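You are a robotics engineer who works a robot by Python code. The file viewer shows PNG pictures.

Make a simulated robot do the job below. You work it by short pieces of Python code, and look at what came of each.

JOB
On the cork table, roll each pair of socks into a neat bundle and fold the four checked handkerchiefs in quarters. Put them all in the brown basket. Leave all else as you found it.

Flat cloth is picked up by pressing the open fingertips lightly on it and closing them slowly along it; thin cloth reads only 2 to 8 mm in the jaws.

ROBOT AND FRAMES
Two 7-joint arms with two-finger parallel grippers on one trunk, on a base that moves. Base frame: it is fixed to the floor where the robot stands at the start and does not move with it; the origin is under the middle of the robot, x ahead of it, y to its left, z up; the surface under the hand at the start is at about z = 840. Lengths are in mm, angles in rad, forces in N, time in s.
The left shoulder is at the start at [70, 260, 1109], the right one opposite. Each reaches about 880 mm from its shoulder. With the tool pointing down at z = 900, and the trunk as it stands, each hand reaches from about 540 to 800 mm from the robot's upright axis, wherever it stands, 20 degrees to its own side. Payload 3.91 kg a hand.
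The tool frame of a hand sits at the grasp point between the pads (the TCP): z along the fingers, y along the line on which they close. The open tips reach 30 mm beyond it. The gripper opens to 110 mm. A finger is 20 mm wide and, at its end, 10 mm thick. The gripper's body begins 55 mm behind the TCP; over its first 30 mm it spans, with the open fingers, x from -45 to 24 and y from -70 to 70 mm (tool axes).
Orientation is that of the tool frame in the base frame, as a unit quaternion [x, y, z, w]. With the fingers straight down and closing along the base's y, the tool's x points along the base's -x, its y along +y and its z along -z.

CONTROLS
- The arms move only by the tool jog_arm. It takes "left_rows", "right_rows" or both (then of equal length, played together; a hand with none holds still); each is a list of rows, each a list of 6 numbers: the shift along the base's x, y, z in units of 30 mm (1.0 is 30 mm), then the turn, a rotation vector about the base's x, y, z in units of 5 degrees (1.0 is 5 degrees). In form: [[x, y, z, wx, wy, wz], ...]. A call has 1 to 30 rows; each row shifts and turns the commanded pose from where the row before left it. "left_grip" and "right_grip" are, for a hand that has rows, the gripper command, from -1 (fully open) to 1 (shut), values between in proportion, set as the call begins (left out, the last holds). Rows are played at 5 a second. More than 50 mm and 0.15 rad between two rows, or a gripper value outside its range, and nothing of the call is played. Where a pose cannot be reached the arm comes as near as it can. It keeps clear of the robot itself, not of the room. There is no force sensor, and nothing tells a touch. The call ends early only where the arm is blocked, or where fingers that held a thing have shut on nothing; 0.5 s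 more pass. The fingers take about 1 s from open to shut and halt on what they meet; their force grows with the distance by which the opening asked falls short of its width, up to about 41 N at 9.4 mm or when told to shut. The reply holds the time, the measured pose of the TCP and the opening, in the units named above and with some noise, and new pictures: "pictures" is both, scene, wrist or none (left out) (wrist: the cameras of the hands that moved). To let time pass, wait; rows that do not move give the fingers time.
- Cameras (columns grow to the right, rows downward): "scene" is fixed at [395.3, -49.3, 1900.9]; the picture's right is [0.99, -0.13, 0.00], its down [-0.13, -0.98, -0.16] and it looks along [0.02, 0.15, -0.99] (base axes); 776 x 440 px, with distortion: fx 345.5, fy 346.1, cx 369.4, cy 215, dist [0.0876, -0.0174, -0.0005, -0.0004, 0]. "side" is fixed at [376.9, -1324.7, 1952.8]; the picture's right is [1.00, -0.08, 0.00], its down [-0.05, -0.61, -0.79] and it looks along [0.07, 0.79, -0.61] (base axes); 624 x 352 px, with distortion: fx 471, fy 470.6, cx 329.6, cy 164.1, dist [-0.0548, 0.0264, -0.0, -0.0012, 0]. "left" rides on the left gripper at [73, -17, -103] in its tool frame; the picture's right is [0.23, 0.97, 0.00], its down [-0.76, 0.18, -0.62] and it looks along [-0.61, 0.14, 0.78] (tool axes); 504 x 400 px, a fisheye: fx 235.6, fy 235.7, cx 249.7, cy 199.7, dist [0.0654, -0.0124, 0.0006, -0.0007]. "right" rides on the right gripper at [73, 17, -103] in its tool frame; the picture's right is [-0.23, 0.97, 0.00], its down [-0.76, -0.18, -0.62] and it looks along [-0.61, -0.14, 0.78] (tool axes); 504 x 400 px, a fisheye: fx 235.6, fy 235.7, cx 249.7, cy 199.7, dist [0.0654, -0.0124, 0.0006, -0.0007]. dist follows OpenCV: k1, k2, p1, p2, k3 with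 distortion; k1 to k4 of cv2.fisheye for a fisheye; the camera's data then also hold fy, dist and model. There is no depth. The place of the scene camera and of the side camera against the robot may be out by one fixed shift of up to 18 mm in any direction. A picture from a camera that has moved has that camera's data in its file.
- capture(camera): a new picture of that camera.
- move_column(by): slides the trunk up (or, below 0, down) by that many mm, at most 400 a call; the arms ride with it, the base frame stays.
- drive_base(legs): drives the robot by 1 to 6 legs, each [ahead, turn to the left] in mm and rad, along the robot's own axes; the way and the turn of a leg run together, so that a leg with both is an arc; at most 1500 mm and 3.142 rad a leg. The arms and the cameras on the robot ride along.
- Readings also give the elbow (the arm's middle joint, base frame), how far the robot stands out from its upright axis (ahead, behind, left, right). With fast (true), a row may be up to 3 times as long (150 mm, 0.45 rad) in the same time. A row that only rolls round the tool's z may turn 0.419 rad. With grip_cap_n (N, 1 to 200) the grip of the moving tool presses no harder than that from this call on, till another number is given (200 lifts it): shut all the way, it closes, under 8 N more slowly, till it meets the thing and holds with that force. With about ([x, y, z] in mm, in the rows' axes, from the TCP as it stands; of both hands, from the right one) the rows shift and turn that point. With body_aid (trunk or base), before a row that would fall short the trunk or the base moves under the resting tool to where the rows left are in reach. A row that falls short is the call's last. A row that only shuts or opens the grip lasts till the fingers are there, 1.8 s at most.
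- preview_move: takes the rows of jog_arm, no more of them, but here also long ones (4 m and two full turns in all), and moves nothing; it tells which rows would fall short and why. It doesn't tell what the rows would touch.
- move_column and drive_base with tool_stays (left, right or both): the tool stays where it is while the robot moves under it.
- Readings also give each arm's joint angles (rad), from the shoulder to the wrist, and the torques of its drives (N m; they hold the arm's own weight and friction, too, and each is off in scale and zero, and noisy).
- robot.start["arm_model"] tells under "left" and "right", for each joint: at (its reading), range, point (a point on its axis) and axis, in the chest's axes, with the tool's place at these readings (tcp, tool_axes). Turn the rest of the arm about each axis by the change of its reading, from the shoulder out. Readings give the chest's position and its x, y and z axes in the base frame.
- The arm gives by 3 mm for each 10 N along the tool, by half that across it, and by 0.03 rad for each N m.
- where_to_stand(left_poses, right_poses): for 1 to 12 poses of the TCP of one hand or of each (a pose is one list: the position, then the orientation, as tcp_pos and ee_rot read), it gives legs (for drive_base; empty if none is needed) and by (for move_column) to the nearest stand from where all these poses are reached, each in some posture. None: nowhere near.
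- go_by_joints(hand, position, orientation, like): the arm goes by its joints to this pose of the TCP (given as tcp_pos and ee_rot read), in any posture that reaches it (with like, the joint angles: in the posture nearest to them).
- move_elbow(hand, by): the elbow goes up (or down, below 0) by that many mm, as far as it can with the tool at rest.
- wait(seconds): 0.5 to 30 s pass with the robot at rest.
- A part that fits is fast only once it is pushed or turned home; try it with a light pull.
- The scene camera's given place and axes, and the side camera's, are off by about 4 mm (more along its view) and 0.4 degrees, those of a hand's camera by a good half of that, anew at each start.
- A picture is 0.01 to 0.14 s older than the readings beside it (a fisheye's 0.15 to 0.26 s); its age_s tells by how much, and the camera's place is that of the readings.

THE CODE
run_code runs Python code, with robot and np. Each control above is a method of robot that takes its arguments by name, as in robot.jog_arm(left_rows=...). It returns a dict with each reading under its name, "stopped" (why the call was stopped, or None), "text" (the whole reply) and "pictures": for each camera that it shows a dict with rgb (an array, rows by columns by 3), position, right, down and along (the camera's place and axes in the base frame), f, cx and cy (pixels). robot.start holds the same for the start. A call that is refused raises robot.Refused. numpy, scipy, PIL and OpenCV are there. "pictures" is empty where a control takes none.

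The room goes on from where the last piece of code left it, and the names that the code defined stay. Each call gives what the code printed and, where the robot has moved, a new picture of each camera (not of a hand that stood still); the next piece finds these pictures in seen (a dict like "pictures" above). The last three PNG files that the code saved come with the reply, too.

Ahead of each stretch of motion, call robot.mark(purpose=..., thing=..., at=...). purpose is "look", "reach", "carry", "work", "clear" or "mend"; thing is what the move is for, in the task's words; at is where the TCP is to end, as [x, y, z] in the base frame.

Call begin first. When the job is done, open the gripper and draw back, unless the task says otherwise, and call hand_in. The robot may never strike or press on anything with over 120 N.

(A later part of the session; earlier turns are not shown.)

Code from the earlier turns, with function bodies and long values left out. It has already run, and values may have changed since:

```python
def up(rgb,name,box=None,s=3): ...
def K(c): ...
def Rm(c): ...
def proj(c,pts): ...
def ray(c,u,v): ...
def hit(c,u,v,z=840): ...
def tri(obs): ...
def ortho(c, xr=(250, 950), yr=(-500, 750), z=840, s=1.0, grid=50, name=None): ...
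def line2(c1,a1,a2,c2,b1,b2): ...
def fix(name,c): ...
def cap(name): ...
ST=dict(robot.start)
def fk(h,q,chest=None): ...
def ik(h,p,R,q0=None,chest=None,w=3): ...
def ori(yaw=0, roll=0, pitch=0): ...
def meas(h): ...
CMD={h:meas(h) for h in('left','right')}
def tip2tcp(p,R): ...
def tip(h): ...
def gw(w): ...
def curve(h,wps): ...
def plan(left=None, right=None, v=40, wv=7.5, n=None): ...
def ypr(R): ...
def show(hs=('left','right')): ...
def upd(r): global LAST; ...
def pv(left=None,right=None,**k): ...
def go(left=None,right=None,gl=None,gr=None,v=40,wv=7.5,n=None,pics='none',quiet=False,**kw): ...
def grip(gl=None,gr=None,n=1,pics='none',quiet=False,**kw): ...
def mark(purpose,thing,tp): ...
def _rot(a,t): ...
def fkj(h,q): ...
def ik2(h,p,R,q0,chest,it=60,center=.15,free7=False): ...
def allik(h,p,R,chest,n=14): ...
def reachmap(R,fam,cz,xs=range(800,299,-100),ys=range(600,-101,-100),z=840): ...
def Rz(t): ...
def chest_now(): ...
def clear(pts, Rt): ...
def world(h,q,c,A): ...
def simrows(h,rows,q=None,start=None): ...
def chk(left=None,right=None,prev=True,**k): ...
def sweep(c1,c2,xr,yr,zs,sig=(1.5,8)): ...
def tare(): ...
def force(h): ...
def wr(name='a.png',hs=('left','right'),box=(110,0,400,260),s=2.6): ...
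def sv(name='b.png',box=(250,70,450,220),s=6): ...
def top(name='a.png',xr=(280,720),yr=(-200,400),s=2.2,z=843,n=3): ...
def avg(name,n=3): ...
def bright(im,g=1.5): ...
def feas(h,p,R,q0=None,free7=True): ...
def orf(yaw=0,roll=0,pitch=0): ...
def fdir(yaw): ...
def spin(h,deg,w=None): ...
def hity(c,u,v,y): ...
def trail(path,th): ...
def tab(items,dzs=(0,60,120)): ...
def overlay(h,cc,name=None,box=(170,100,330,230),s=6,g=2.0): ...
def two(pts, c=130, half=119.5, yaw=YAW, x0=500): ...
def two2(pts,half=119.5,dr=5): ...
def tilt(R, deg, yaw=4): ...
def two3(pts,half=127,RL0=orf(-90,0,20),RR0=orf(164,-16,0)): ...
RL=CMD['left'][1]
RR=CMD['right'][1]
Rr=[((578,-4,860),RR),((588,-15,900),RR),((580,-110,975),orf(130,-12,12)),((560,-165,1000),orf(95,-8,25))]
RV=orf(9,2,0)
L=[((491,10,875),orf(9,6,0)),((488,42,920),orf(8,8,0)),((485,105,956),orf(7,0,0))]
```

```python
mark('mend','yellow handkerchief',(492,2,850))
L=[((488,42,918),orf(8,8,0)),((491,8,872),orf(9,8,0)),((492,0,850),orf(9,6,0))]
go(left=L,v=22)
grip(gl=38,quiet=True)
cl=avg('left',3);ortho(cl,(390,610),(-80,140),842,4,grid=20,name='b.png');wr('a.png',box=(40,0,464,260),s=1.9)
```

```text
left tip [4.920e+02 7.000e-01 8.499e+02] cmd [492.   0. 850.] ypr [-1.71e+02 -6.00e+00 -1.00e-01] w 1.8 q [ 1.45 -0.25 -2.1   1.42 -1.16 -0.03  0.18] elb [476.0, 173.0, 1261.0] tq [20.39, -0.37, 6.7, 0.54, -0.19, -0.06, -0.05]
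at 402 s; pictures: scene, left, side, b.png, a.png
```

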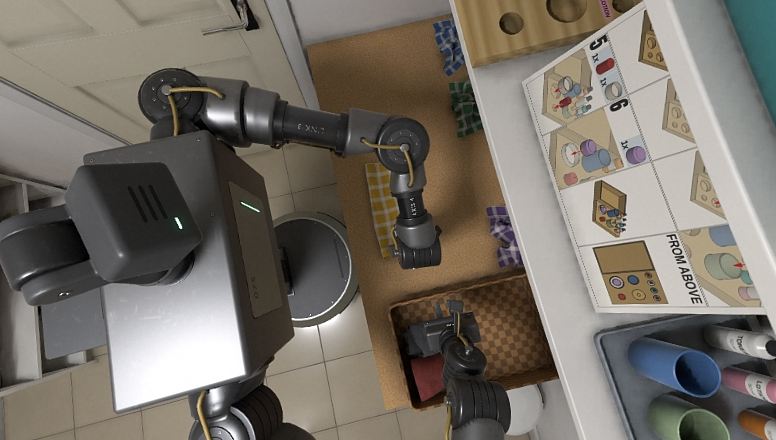

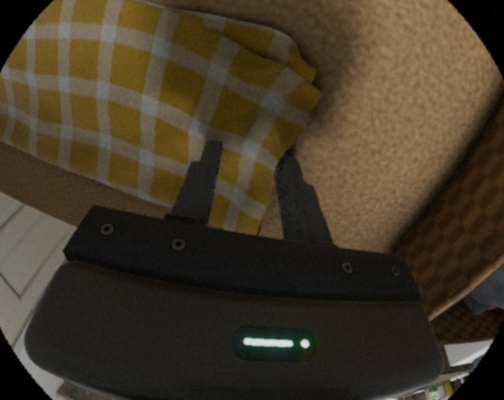

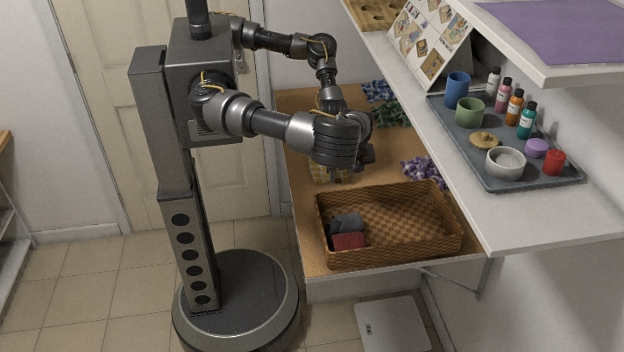

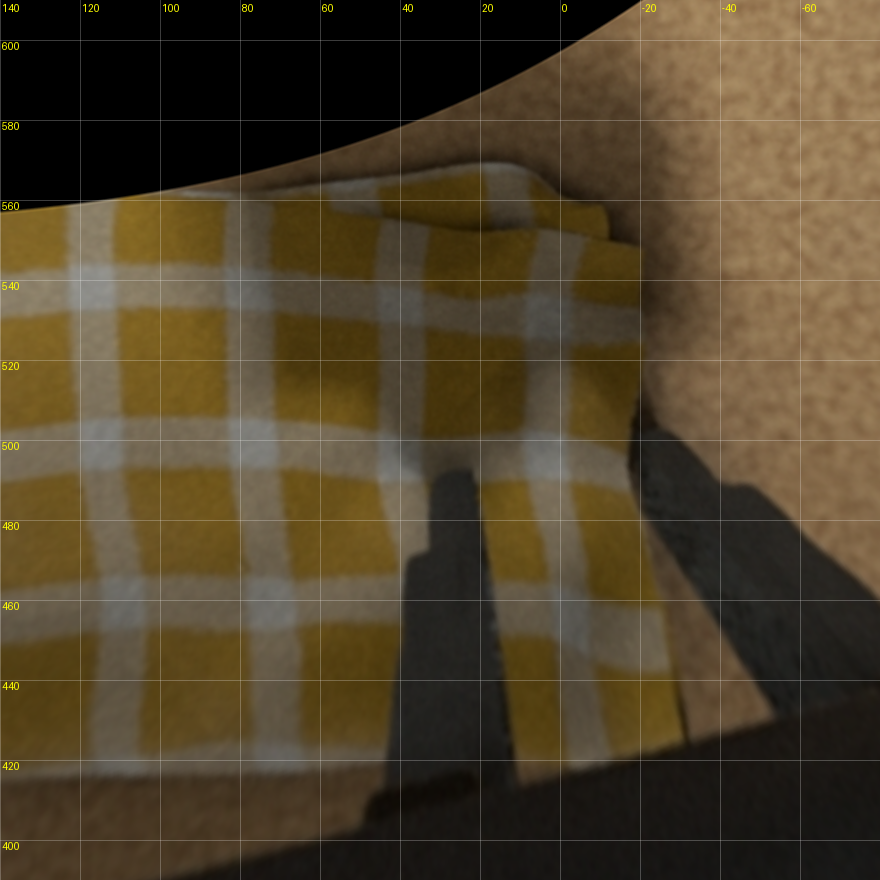

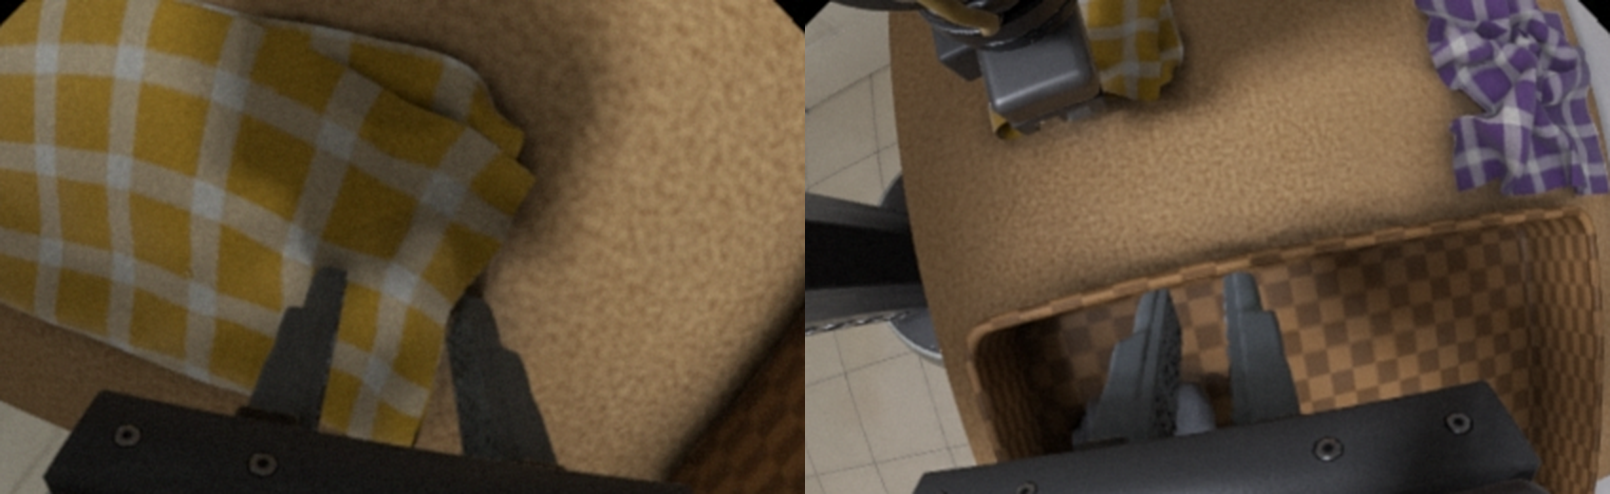

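```python
def pinch(h,p,R,w0,dirv,steps=3,cap=25,frac=1.0):
    # close while the hand shifts along dirv so that the inner finger stays put
    p=np.array(p,float);dirv=np.array([dirv[0],dirv[1],0.])
    for i in range(1,steps+1):
        w=w0*(1-i/steps);q=p+dirv*(w0-w)/2*frac
        try: go(**{h:[(q,R)],'g'+h[0]:w},n=1,grip_cap_n=cap,quiet=True)
        except RuntimeError: pass
    if ST[h+'_gripper_width']>4: grip(**{'g'+h[0]:0},quiet=True)
    show([h]);return q
RV=orf(9,2.5,0)
go(left=[((493,-3,846),RV),((493,-3,838.5),RV)],gl=42,v=12)
pinch('left',(493,-3,838.5),RV,42,(-0.156,0.988))
wr('a.png',box=(40,0,464,260),s=1.9)
```

```text
left tip [492.6  -1.7 840.4] cmd [493.   -3.  838.5] ypr [-171.1   -2.1   -0.2] w 41.6 q [ 1.4  -0.2  -2.06  1.44 -1.14 -0.1   0.13] elb [477.0, 194.0, 1245.0] tq [18.39, -1.35, 6.14, 1.21, 0.5, -0.13, -0.05]
left tip [489.1  16.3 840.8] cmd [489.7  17.7 838.5] ypr [-170.9   -2.    -0.3] w 2.2 q [ 1.41 -0.14 -2.06  1.51 -1.14 -0.13  0.15] elb [480.0, 213.0, 1245.0] tq [19.12, 0.22, 4.21, 0.67, -0.42, -0.2, 0.02]
at 406 s; pictures: scene, left, side, a.png
```

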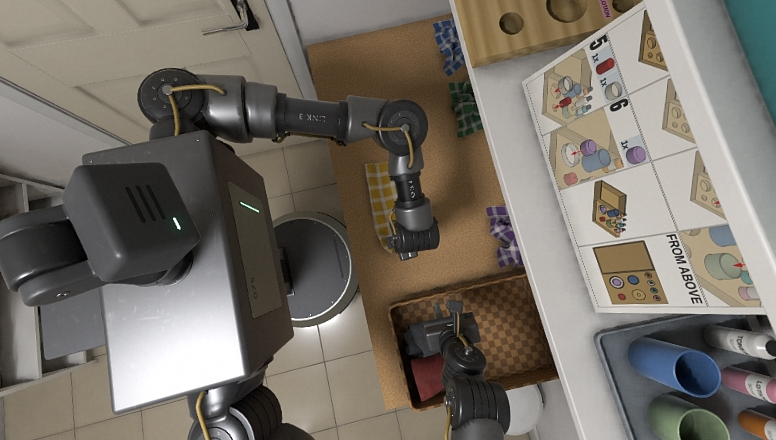

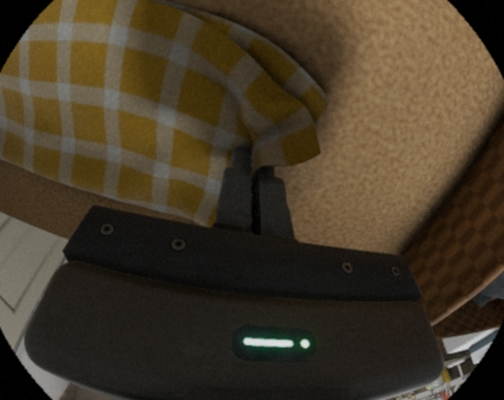

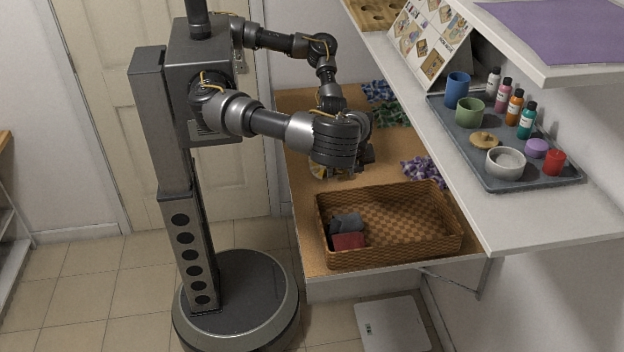

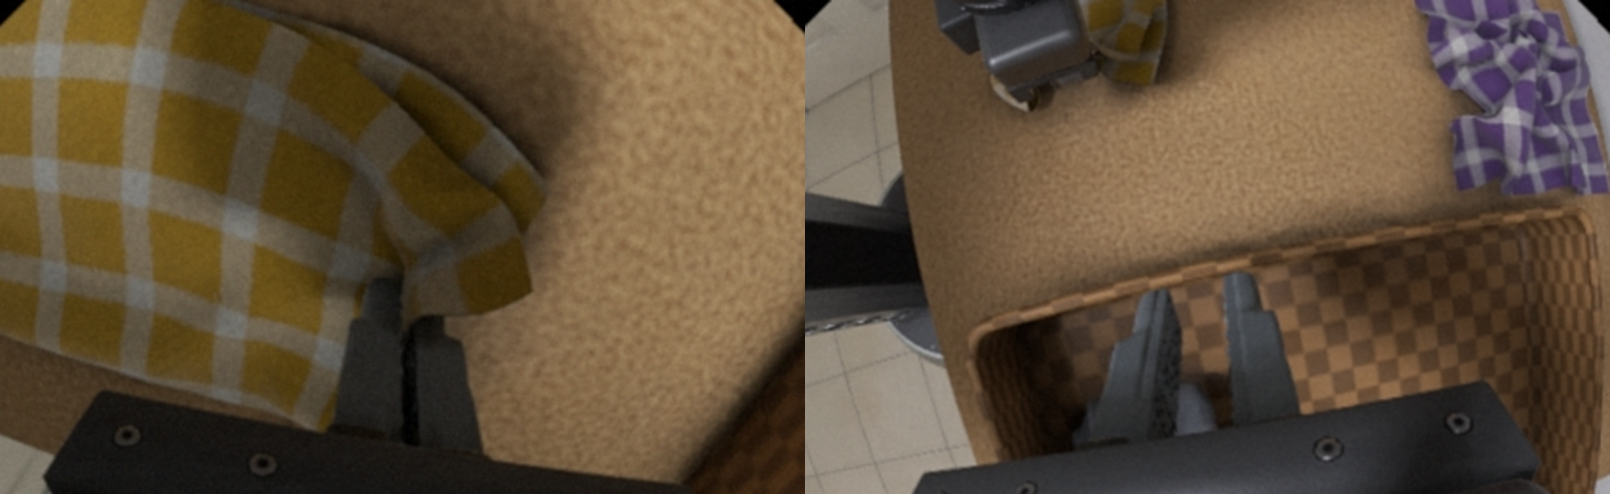

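```python
mark('work','yellow handkerchief',(484,238,857))
L=[((489,24,875),orf(9,6,0)),((487,52,915),orf(8,8,0)),((485,108,946),orf(7,0,0))]
if chk(left=L,v=22):
    go(left=L,v=22)
    wr('b.png',box=(40,0,464,260),s=1.9);top('c.png',xr=(380,640),yr=(-80,340),s=2.6)
```

```text
sim left 8 rows err 0 margin 0.21 shelf 67 wall 309 q [ 1.66  0.14 -2.    1.94 -1.15 -0.06  0.21] elb [ 483.  321. 1340.]
left tip [484.4 108.4 945.6] cmd [485. 108. 946.] ypr [-1.728e+02  1.000e-01 -1.000e-01] w 2.2 q [ 1.66  0.14 -2.    1.94 -1.15 -0.07  0.22] elb [483.0, 322.0, 1340.0] tq [21.89, 0.75, 6.89, 0.53, -0.06, -0.09, 0.04]
at 408 s; pictures: scene, left, side, b.png, c.png
```

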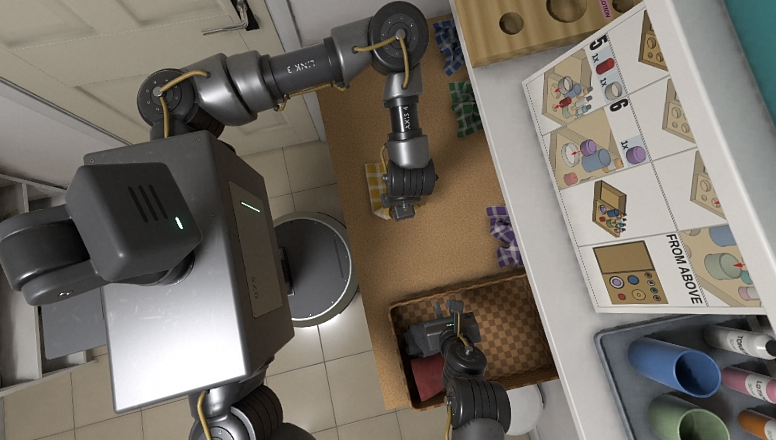

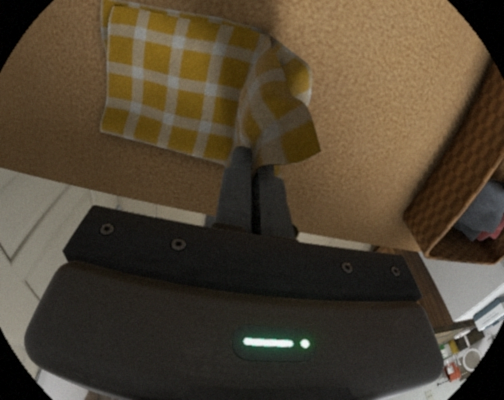

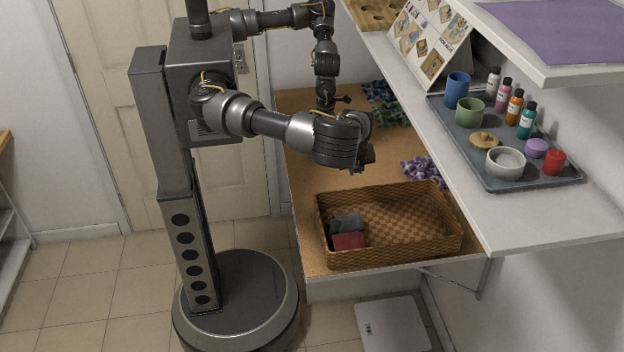

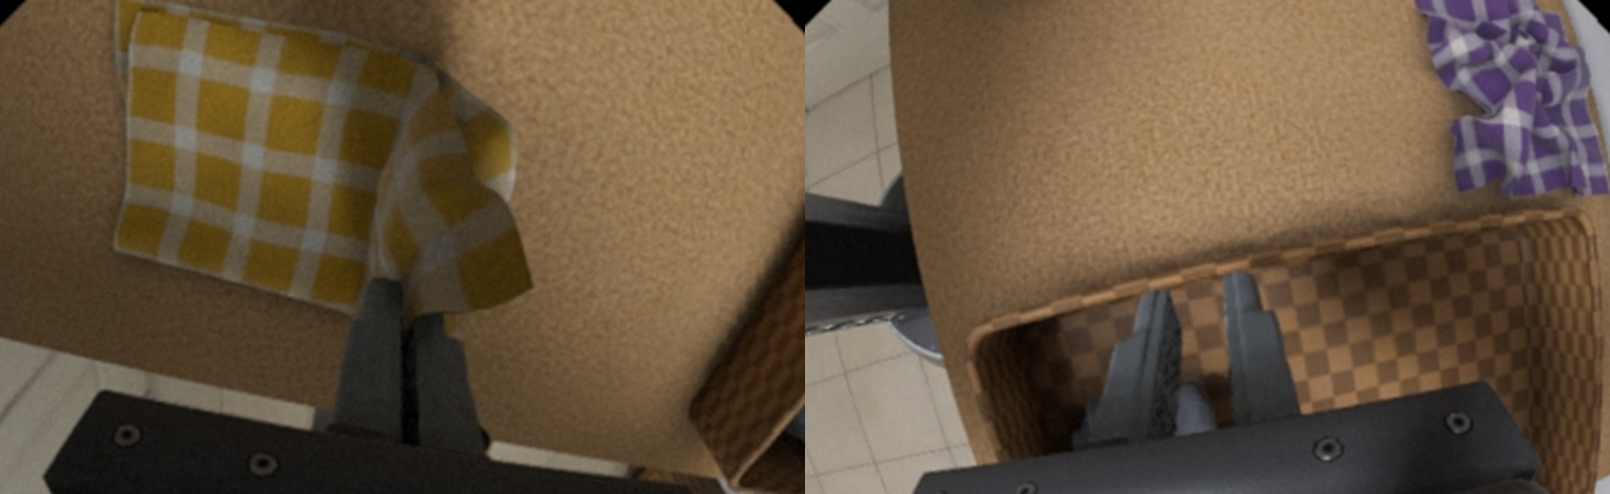

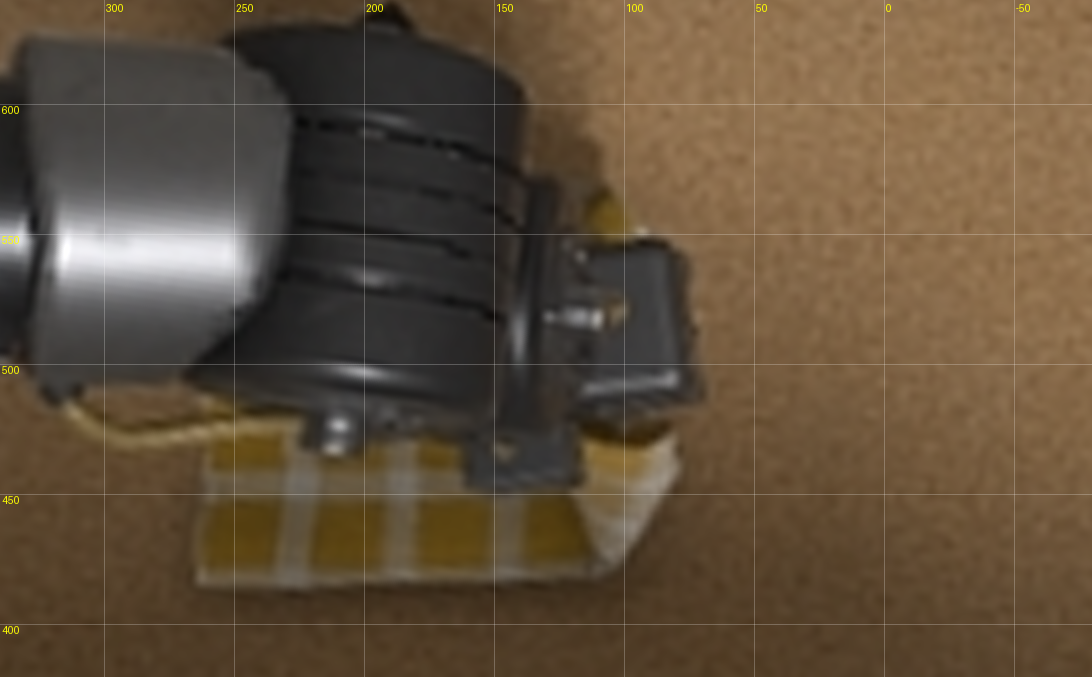

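```python
L=[((485,160,936),orf(6,-20,0)),((484,208,900),orf(5,-38,0)),((484,233,866),orf(4,-45,0))]
if chk(left=L,v=22):
    go(left=L,v=22)
    wr('b.png',hs=('left',),box=(100,0,404,260),s=3);top('c.png',xr=(380,640),yr=(60,340),s=3.2)
```

```text
sim left 9 rows err 0 margin 0.38 shelf 72 wall 58 q [ 1.24  0.9  -1.97  1.75 -0.42  0.27 -0.83] elb [ 318.  558. 1223.]
left tip [483.9 233.4 865.3] cmd [484. 233. 866.] ypr [-176.2   45.    -0. ] w 2.2 q [ 1.24  0.9  -1.98  1.75 -0.41  0.28 -0.82] elb [320.0, 558.0, 1225.0] tq [17.21, 3.26, 7.26, 2.17, 0.99, 0.32, -0.01]
at 411 s; pictures: scene, left, side, b.png, c.png
```

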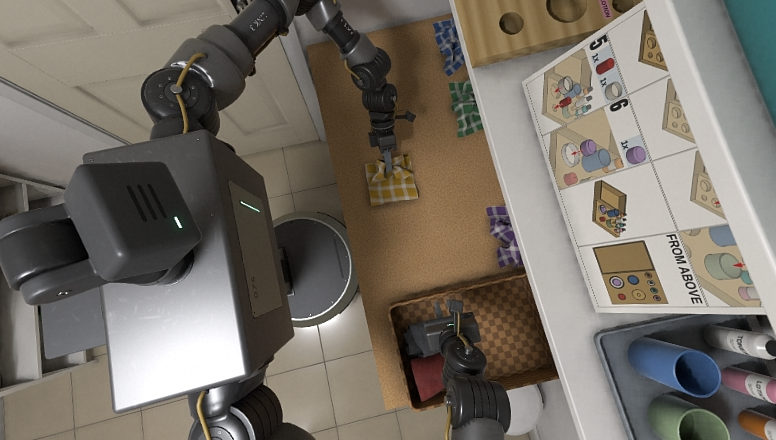

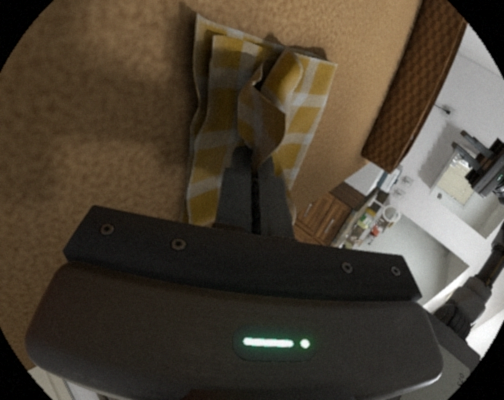

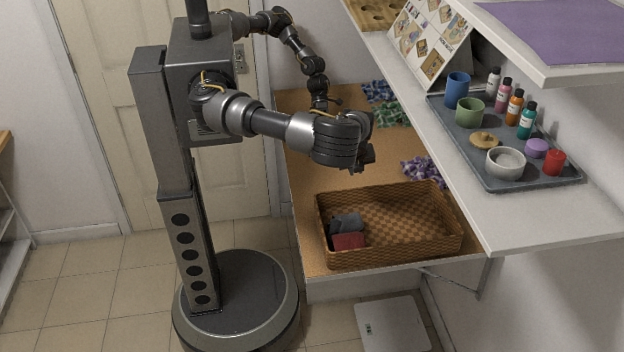

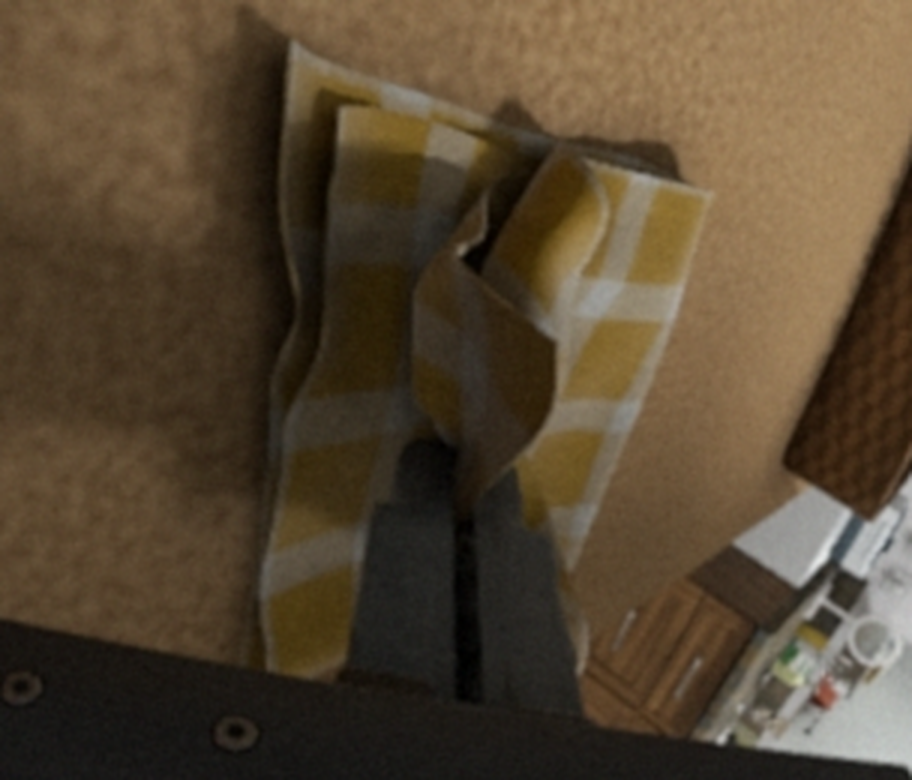

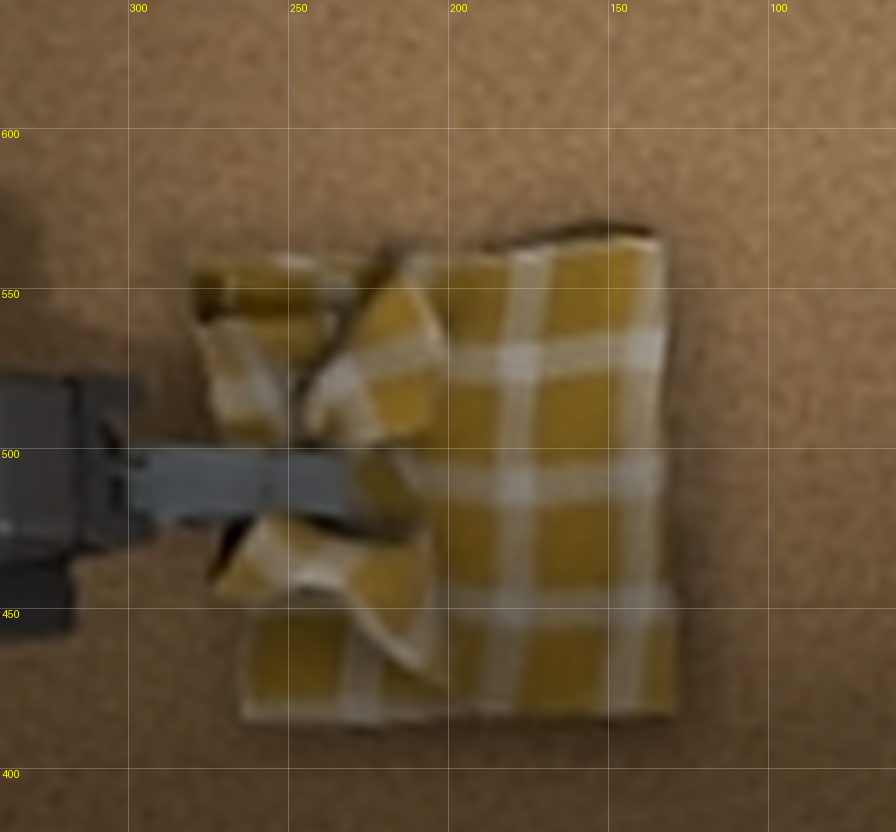

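```python
RF=orf(4,-45,0)
go(left=[((484,238,858),RF)],v=15,quiet=True)
mark('clear','yellow handkerchief',(484,310,890))
grip(gl=20,quiet=True)
wr('b.png',hs=('left',),box=(100,0,404,260),s=3);top('c.png',xr=(380,640),yr=(60,340),s=3.2)
```

```text
at 417 s; pictures: scene, left, side, b.png, c.png
```

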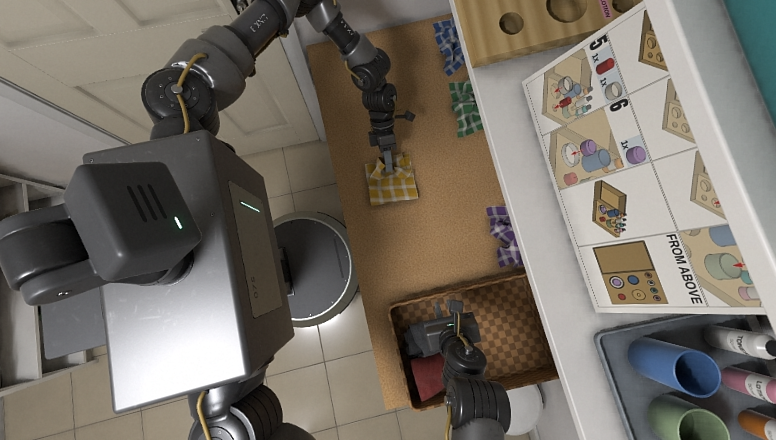

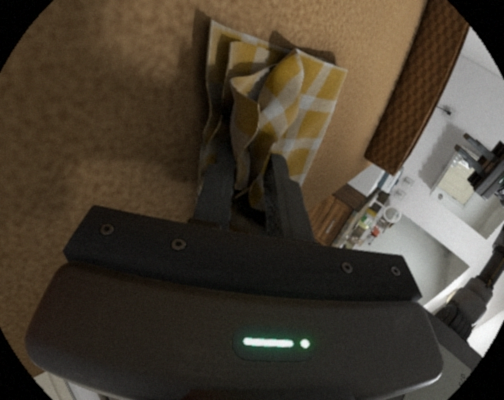

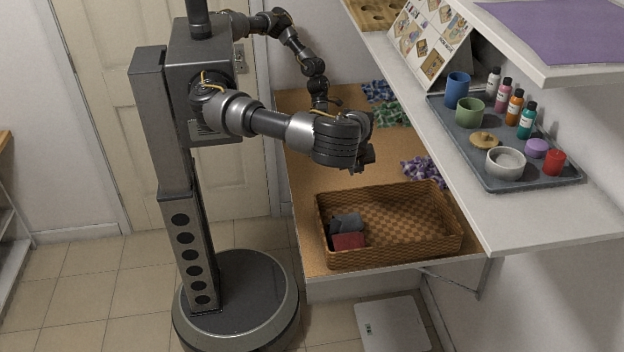

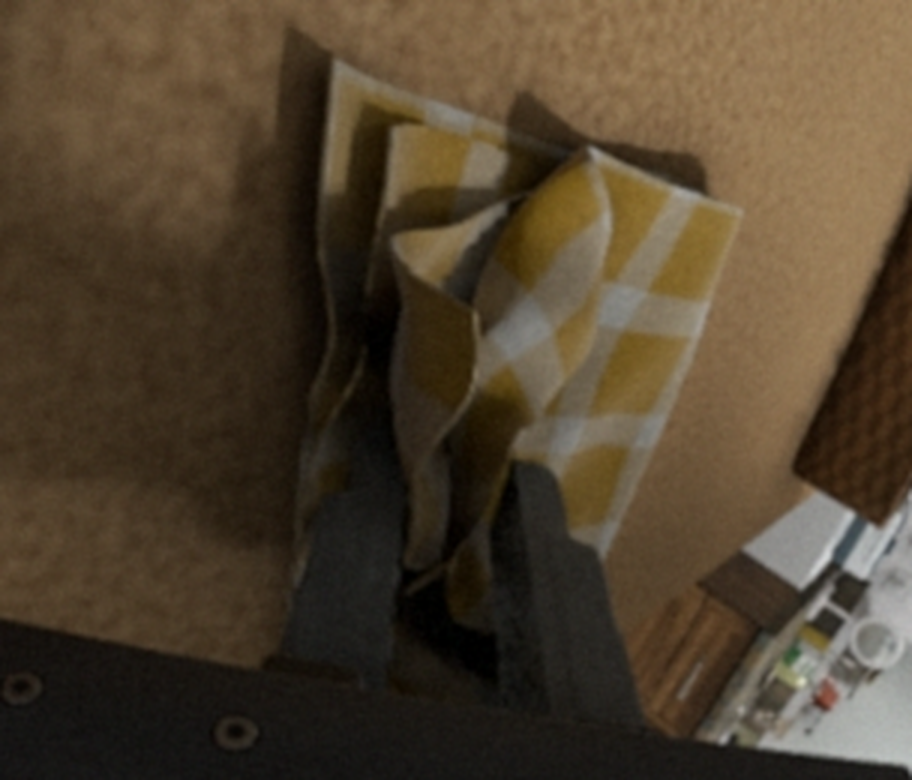

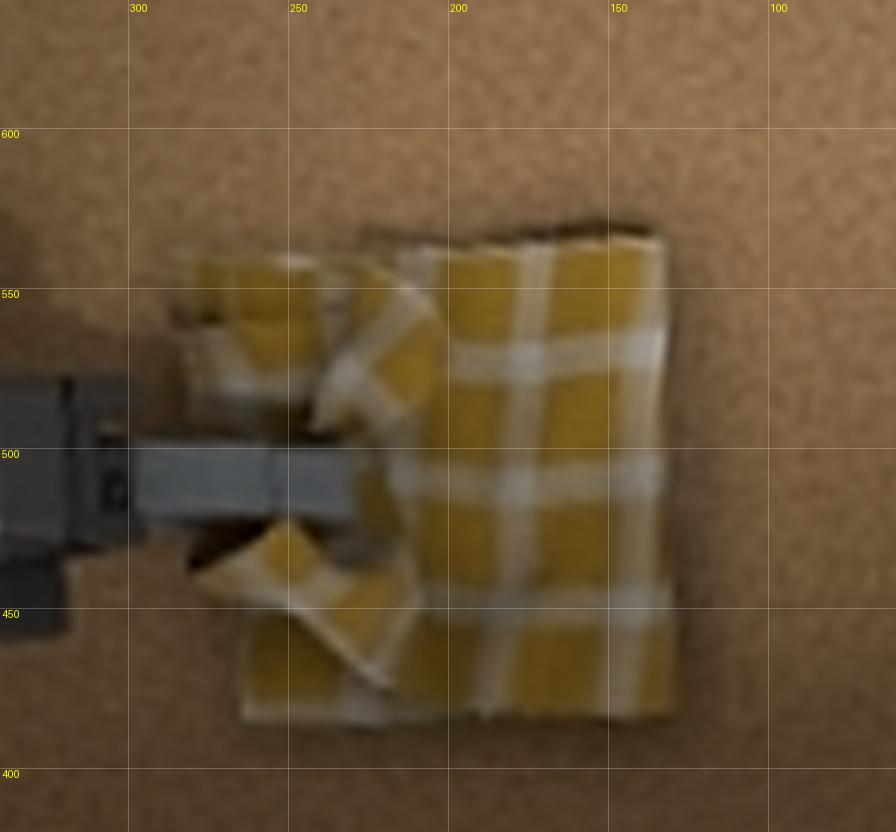

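```python
L=[((484,285,860),RF),((488,315,890),orf(4,-38,5))]
if chk(left=L,v=20):
    go(left=L,v=20)
    wr('b.png',hs=('left',),box=(150,0,454,260),s=3);top('c.png',xr=(380,640),yr=(60,340),s=3.2)
```

```text
sim left 6 rows err 0 margin 0.58 shelf 157 wall 22 q [ 1.34  1.06 -1.98  1.8  -0.52  0.23 -0.88] elb [ 278.  591. 1259.]
left tip [487.6 315.5 889.9] cmd [488. 315. 890.] ypr [-175.9   38.1   -4.9] w 20.3 q [ 1.36  1.05 -2.02  1.8  -0.5   0.23 -0.87] elb [280.0, 591.0, 1263.0] tq [16.04, 3.33, 7.56, 2.62, 1.05, 0.25, -0.06]
at 418 s; pictures: scene, left, side, b.png, c.png
```

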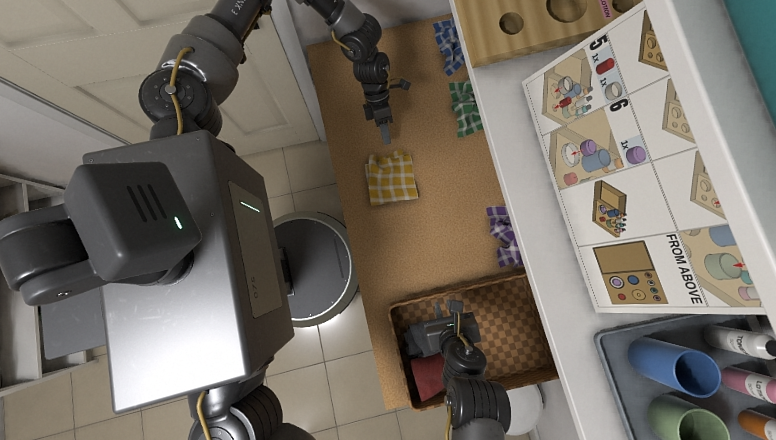

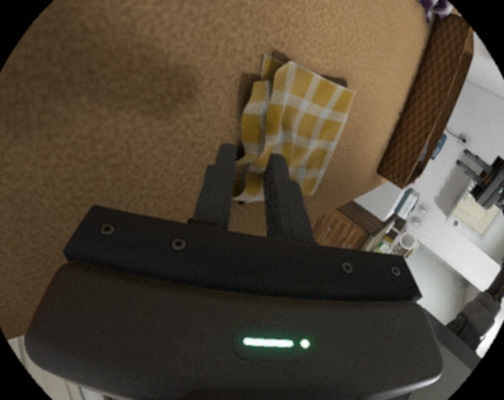

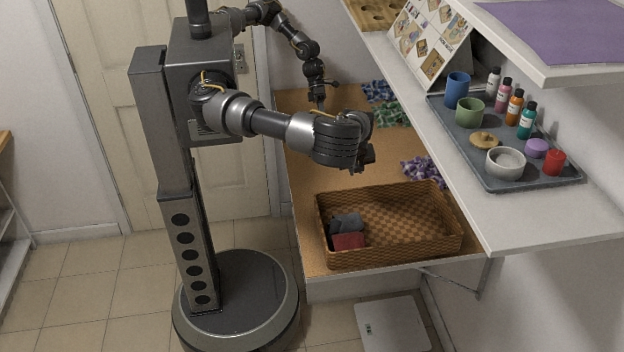

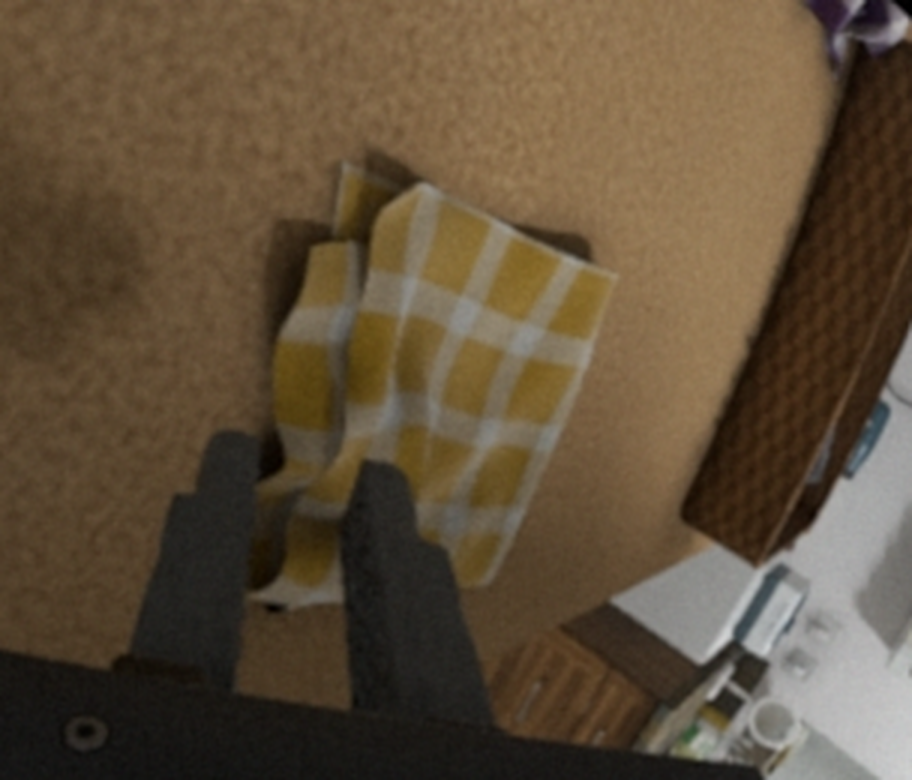

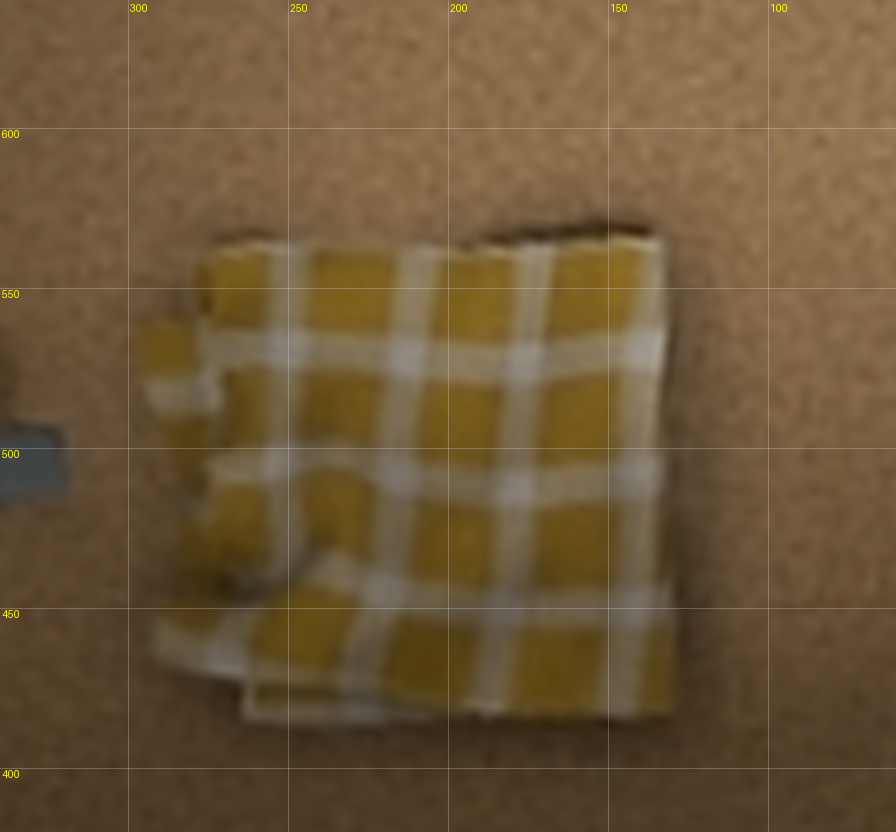

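```python
RP=orf(91,-2.5,38)
A=[((500,0,960),orf(93,-5,32)),((432,170,895),RP),((430,194,875),RP)]
B=[((430,200,846),RP),((449,200,846),RP),((455,200,900),orf(91,-6,38)),((480,170,1010),orf(91,-10,38)),((560,0,1075),orf(93,-18,38)),((640,-200,1078),orf(95,-28,38)),((720,-268,1040),orf(95,-35,38)),((785,-266,995),orf(95,-36,38)),((745,-272,962),orf(95,-30,38)),((705,-276,905),orf(95,-20,38)),((683,-278,862),orf(95,-10,38))]
print(chk(right=A,v=35));print(chk(right=A+B,v=40))
```

```text
sim right 13 rows err 0 margin 0.37 shelf 63 wall 492 q [ 1.23  0.01 -1.95  1.72 -0.52 -0.48 -1.68] elb [ 513. -200. 1181.]
True
 sim right 37 rows err 0 margin 0.24 shelf 16 wall 488 q [ 1.3   0.84 -1.95  1.21 -0.49  0.55 -2.63] elb [ 452. -495. 1235.]
True
at 418 s; pictures: scene, side
```

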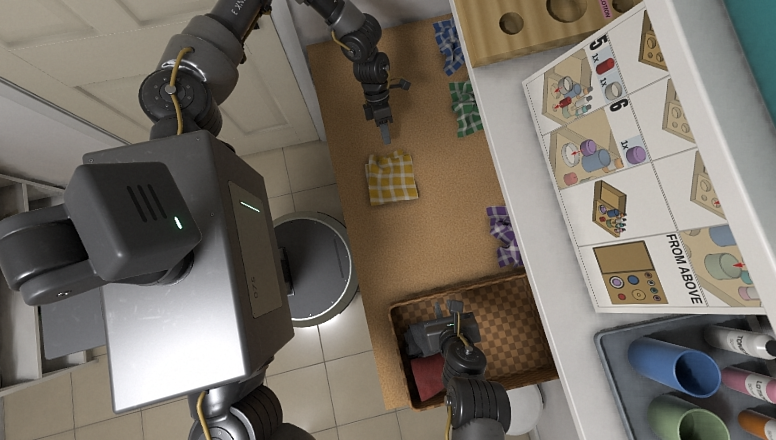

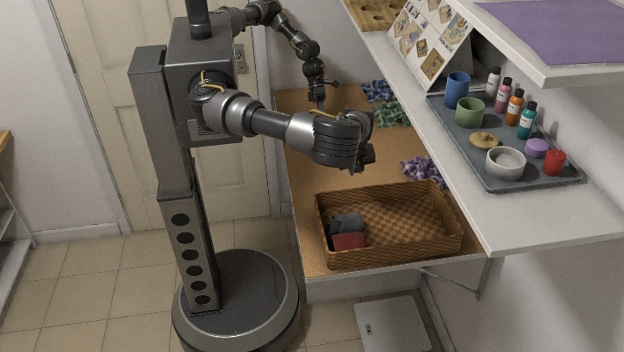

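```python
mark('reach','yellow handkerchief',(430,200,846))
go(right=A,gr=40,v=35)
cr=avg('right',3);ortho(cr,(380,590),(100,320),848,4,grid=20,name='a.png');sv('b.png',(290,110,380,200),9)
```

```text
right tip [428.5 194.  875.8] cmd [430. 194. 875.] ypr [-88.6   2.8 -38. ] w 39.6 q [ 1.26 -0.01 -2.    1.73 -0.47 -0.48 -1.65] elb [516.0, -193.0, 1194.0] tq [15.37, -0.31, 3.64, 2.91, 0.88, 0.08, 0.03]
at 422 s; pictures: scene, right, side, a.png, b.png
```

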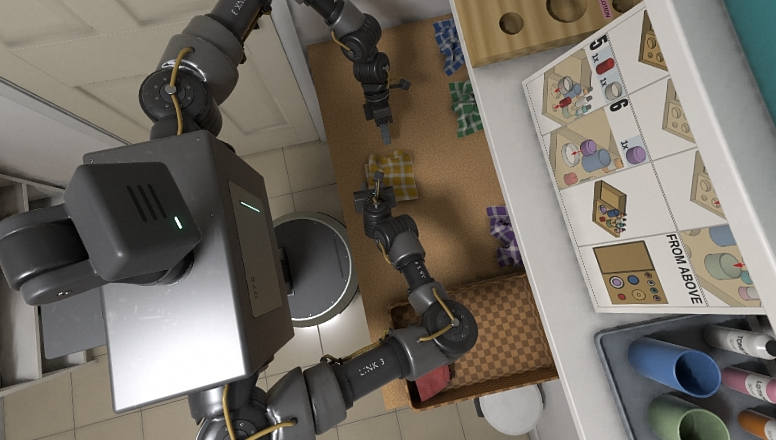

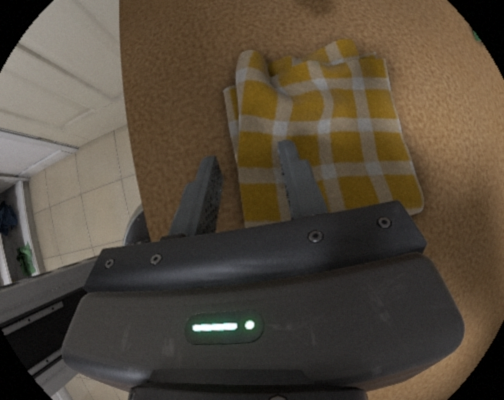

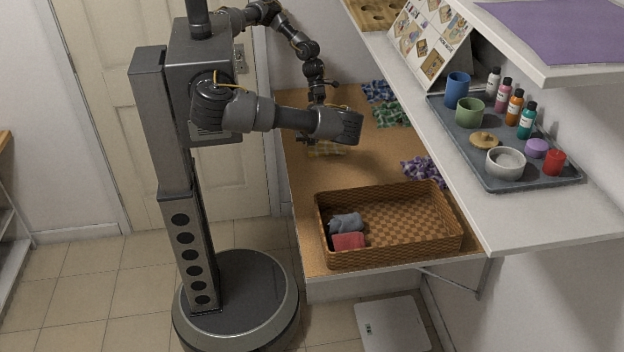

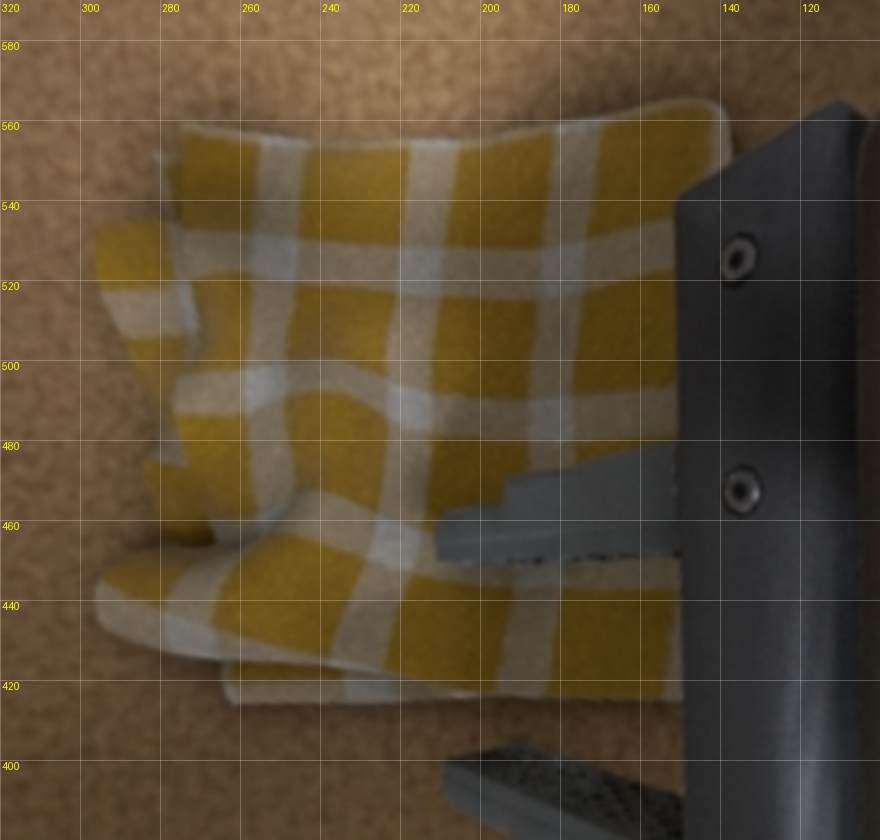

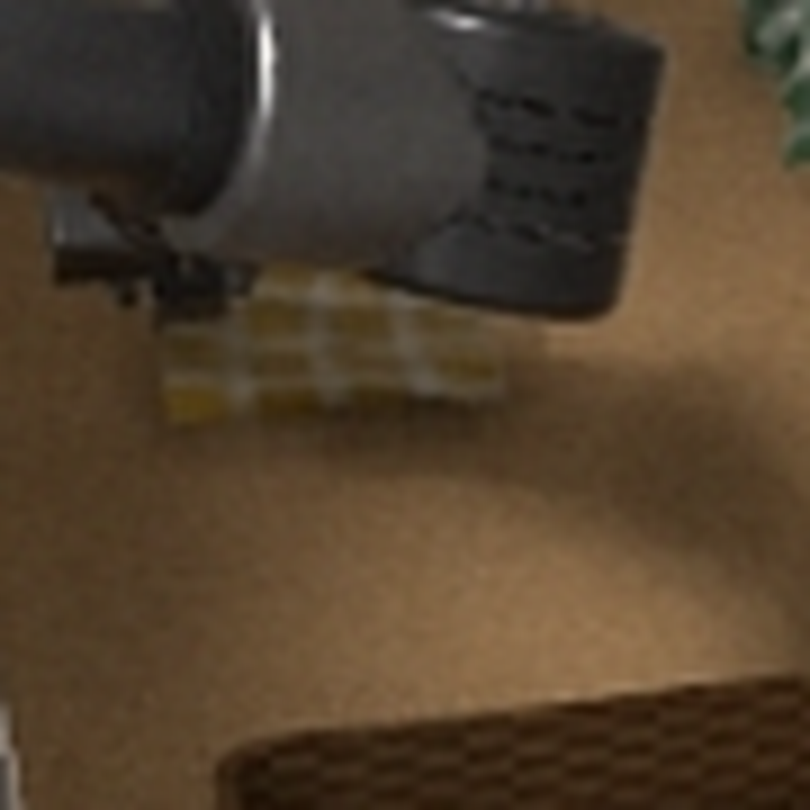

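```python
go(right=[((428,205,860),RP),((428,207,845),RP)],gr=36,v=15)
mark('work','yellow handkerchief',(446,207,845))
pinch('right',(428,207,845),RP,36,(1,0),steps=3)
wr('a.png',hs=('right',),box=(150,20,450,260),s=3)
mark('carry','yellow handkerchief',(683,-278,862))
go(right=[((452,207,885),orf(91,-4,38)),((480,205,955),orf(91,-8,38))],v=25)
wr('b.png',hs=('left','right'),box=(100,0,454,260),s=2.2)
```

```text
right tip [425.9 206.9 847. ] cmd [428. 207. 845.] ypr [-88.7   2.8 -38.1] w 35.6 q [ 1.2  -0.04 -2.03  1.63 -0.42 -0.46 -1.71] elb [505.0, -181.0, 1172.0] tq [13.91, -1.05, 2.36, 1.89, 0.47, 0.1, 0.03]
right tip [442.4 207.7 847.8] cmd [446. 207. 845.] ypr [-88.5   2.5 -38.4] w 1.8 q [ 1.22 -0.04 -2.02  1.59 -0.42 -0.4  -1.73] elb [507.0, -184.0, 1175.0] tq [14.46, 0.28, 2.06, 0.91, 0.0, -0.15, 0.03]
right tip [477.8 204.7 955.4] cmd [480. 205. 955.] ypr [-88.8   8.  -37.8] w 2.0 q [ 1.45 -0.01 -1.91  1.77 -0.6  -0.44 -1.54] elb [533.0, -189.0, 1263.0] tq [15.86, 0.1, 3.91, 0.74, 0.87, -0.05, -0.05]
at 427 s; pictures: scene, right, side, a.png, b.png
```

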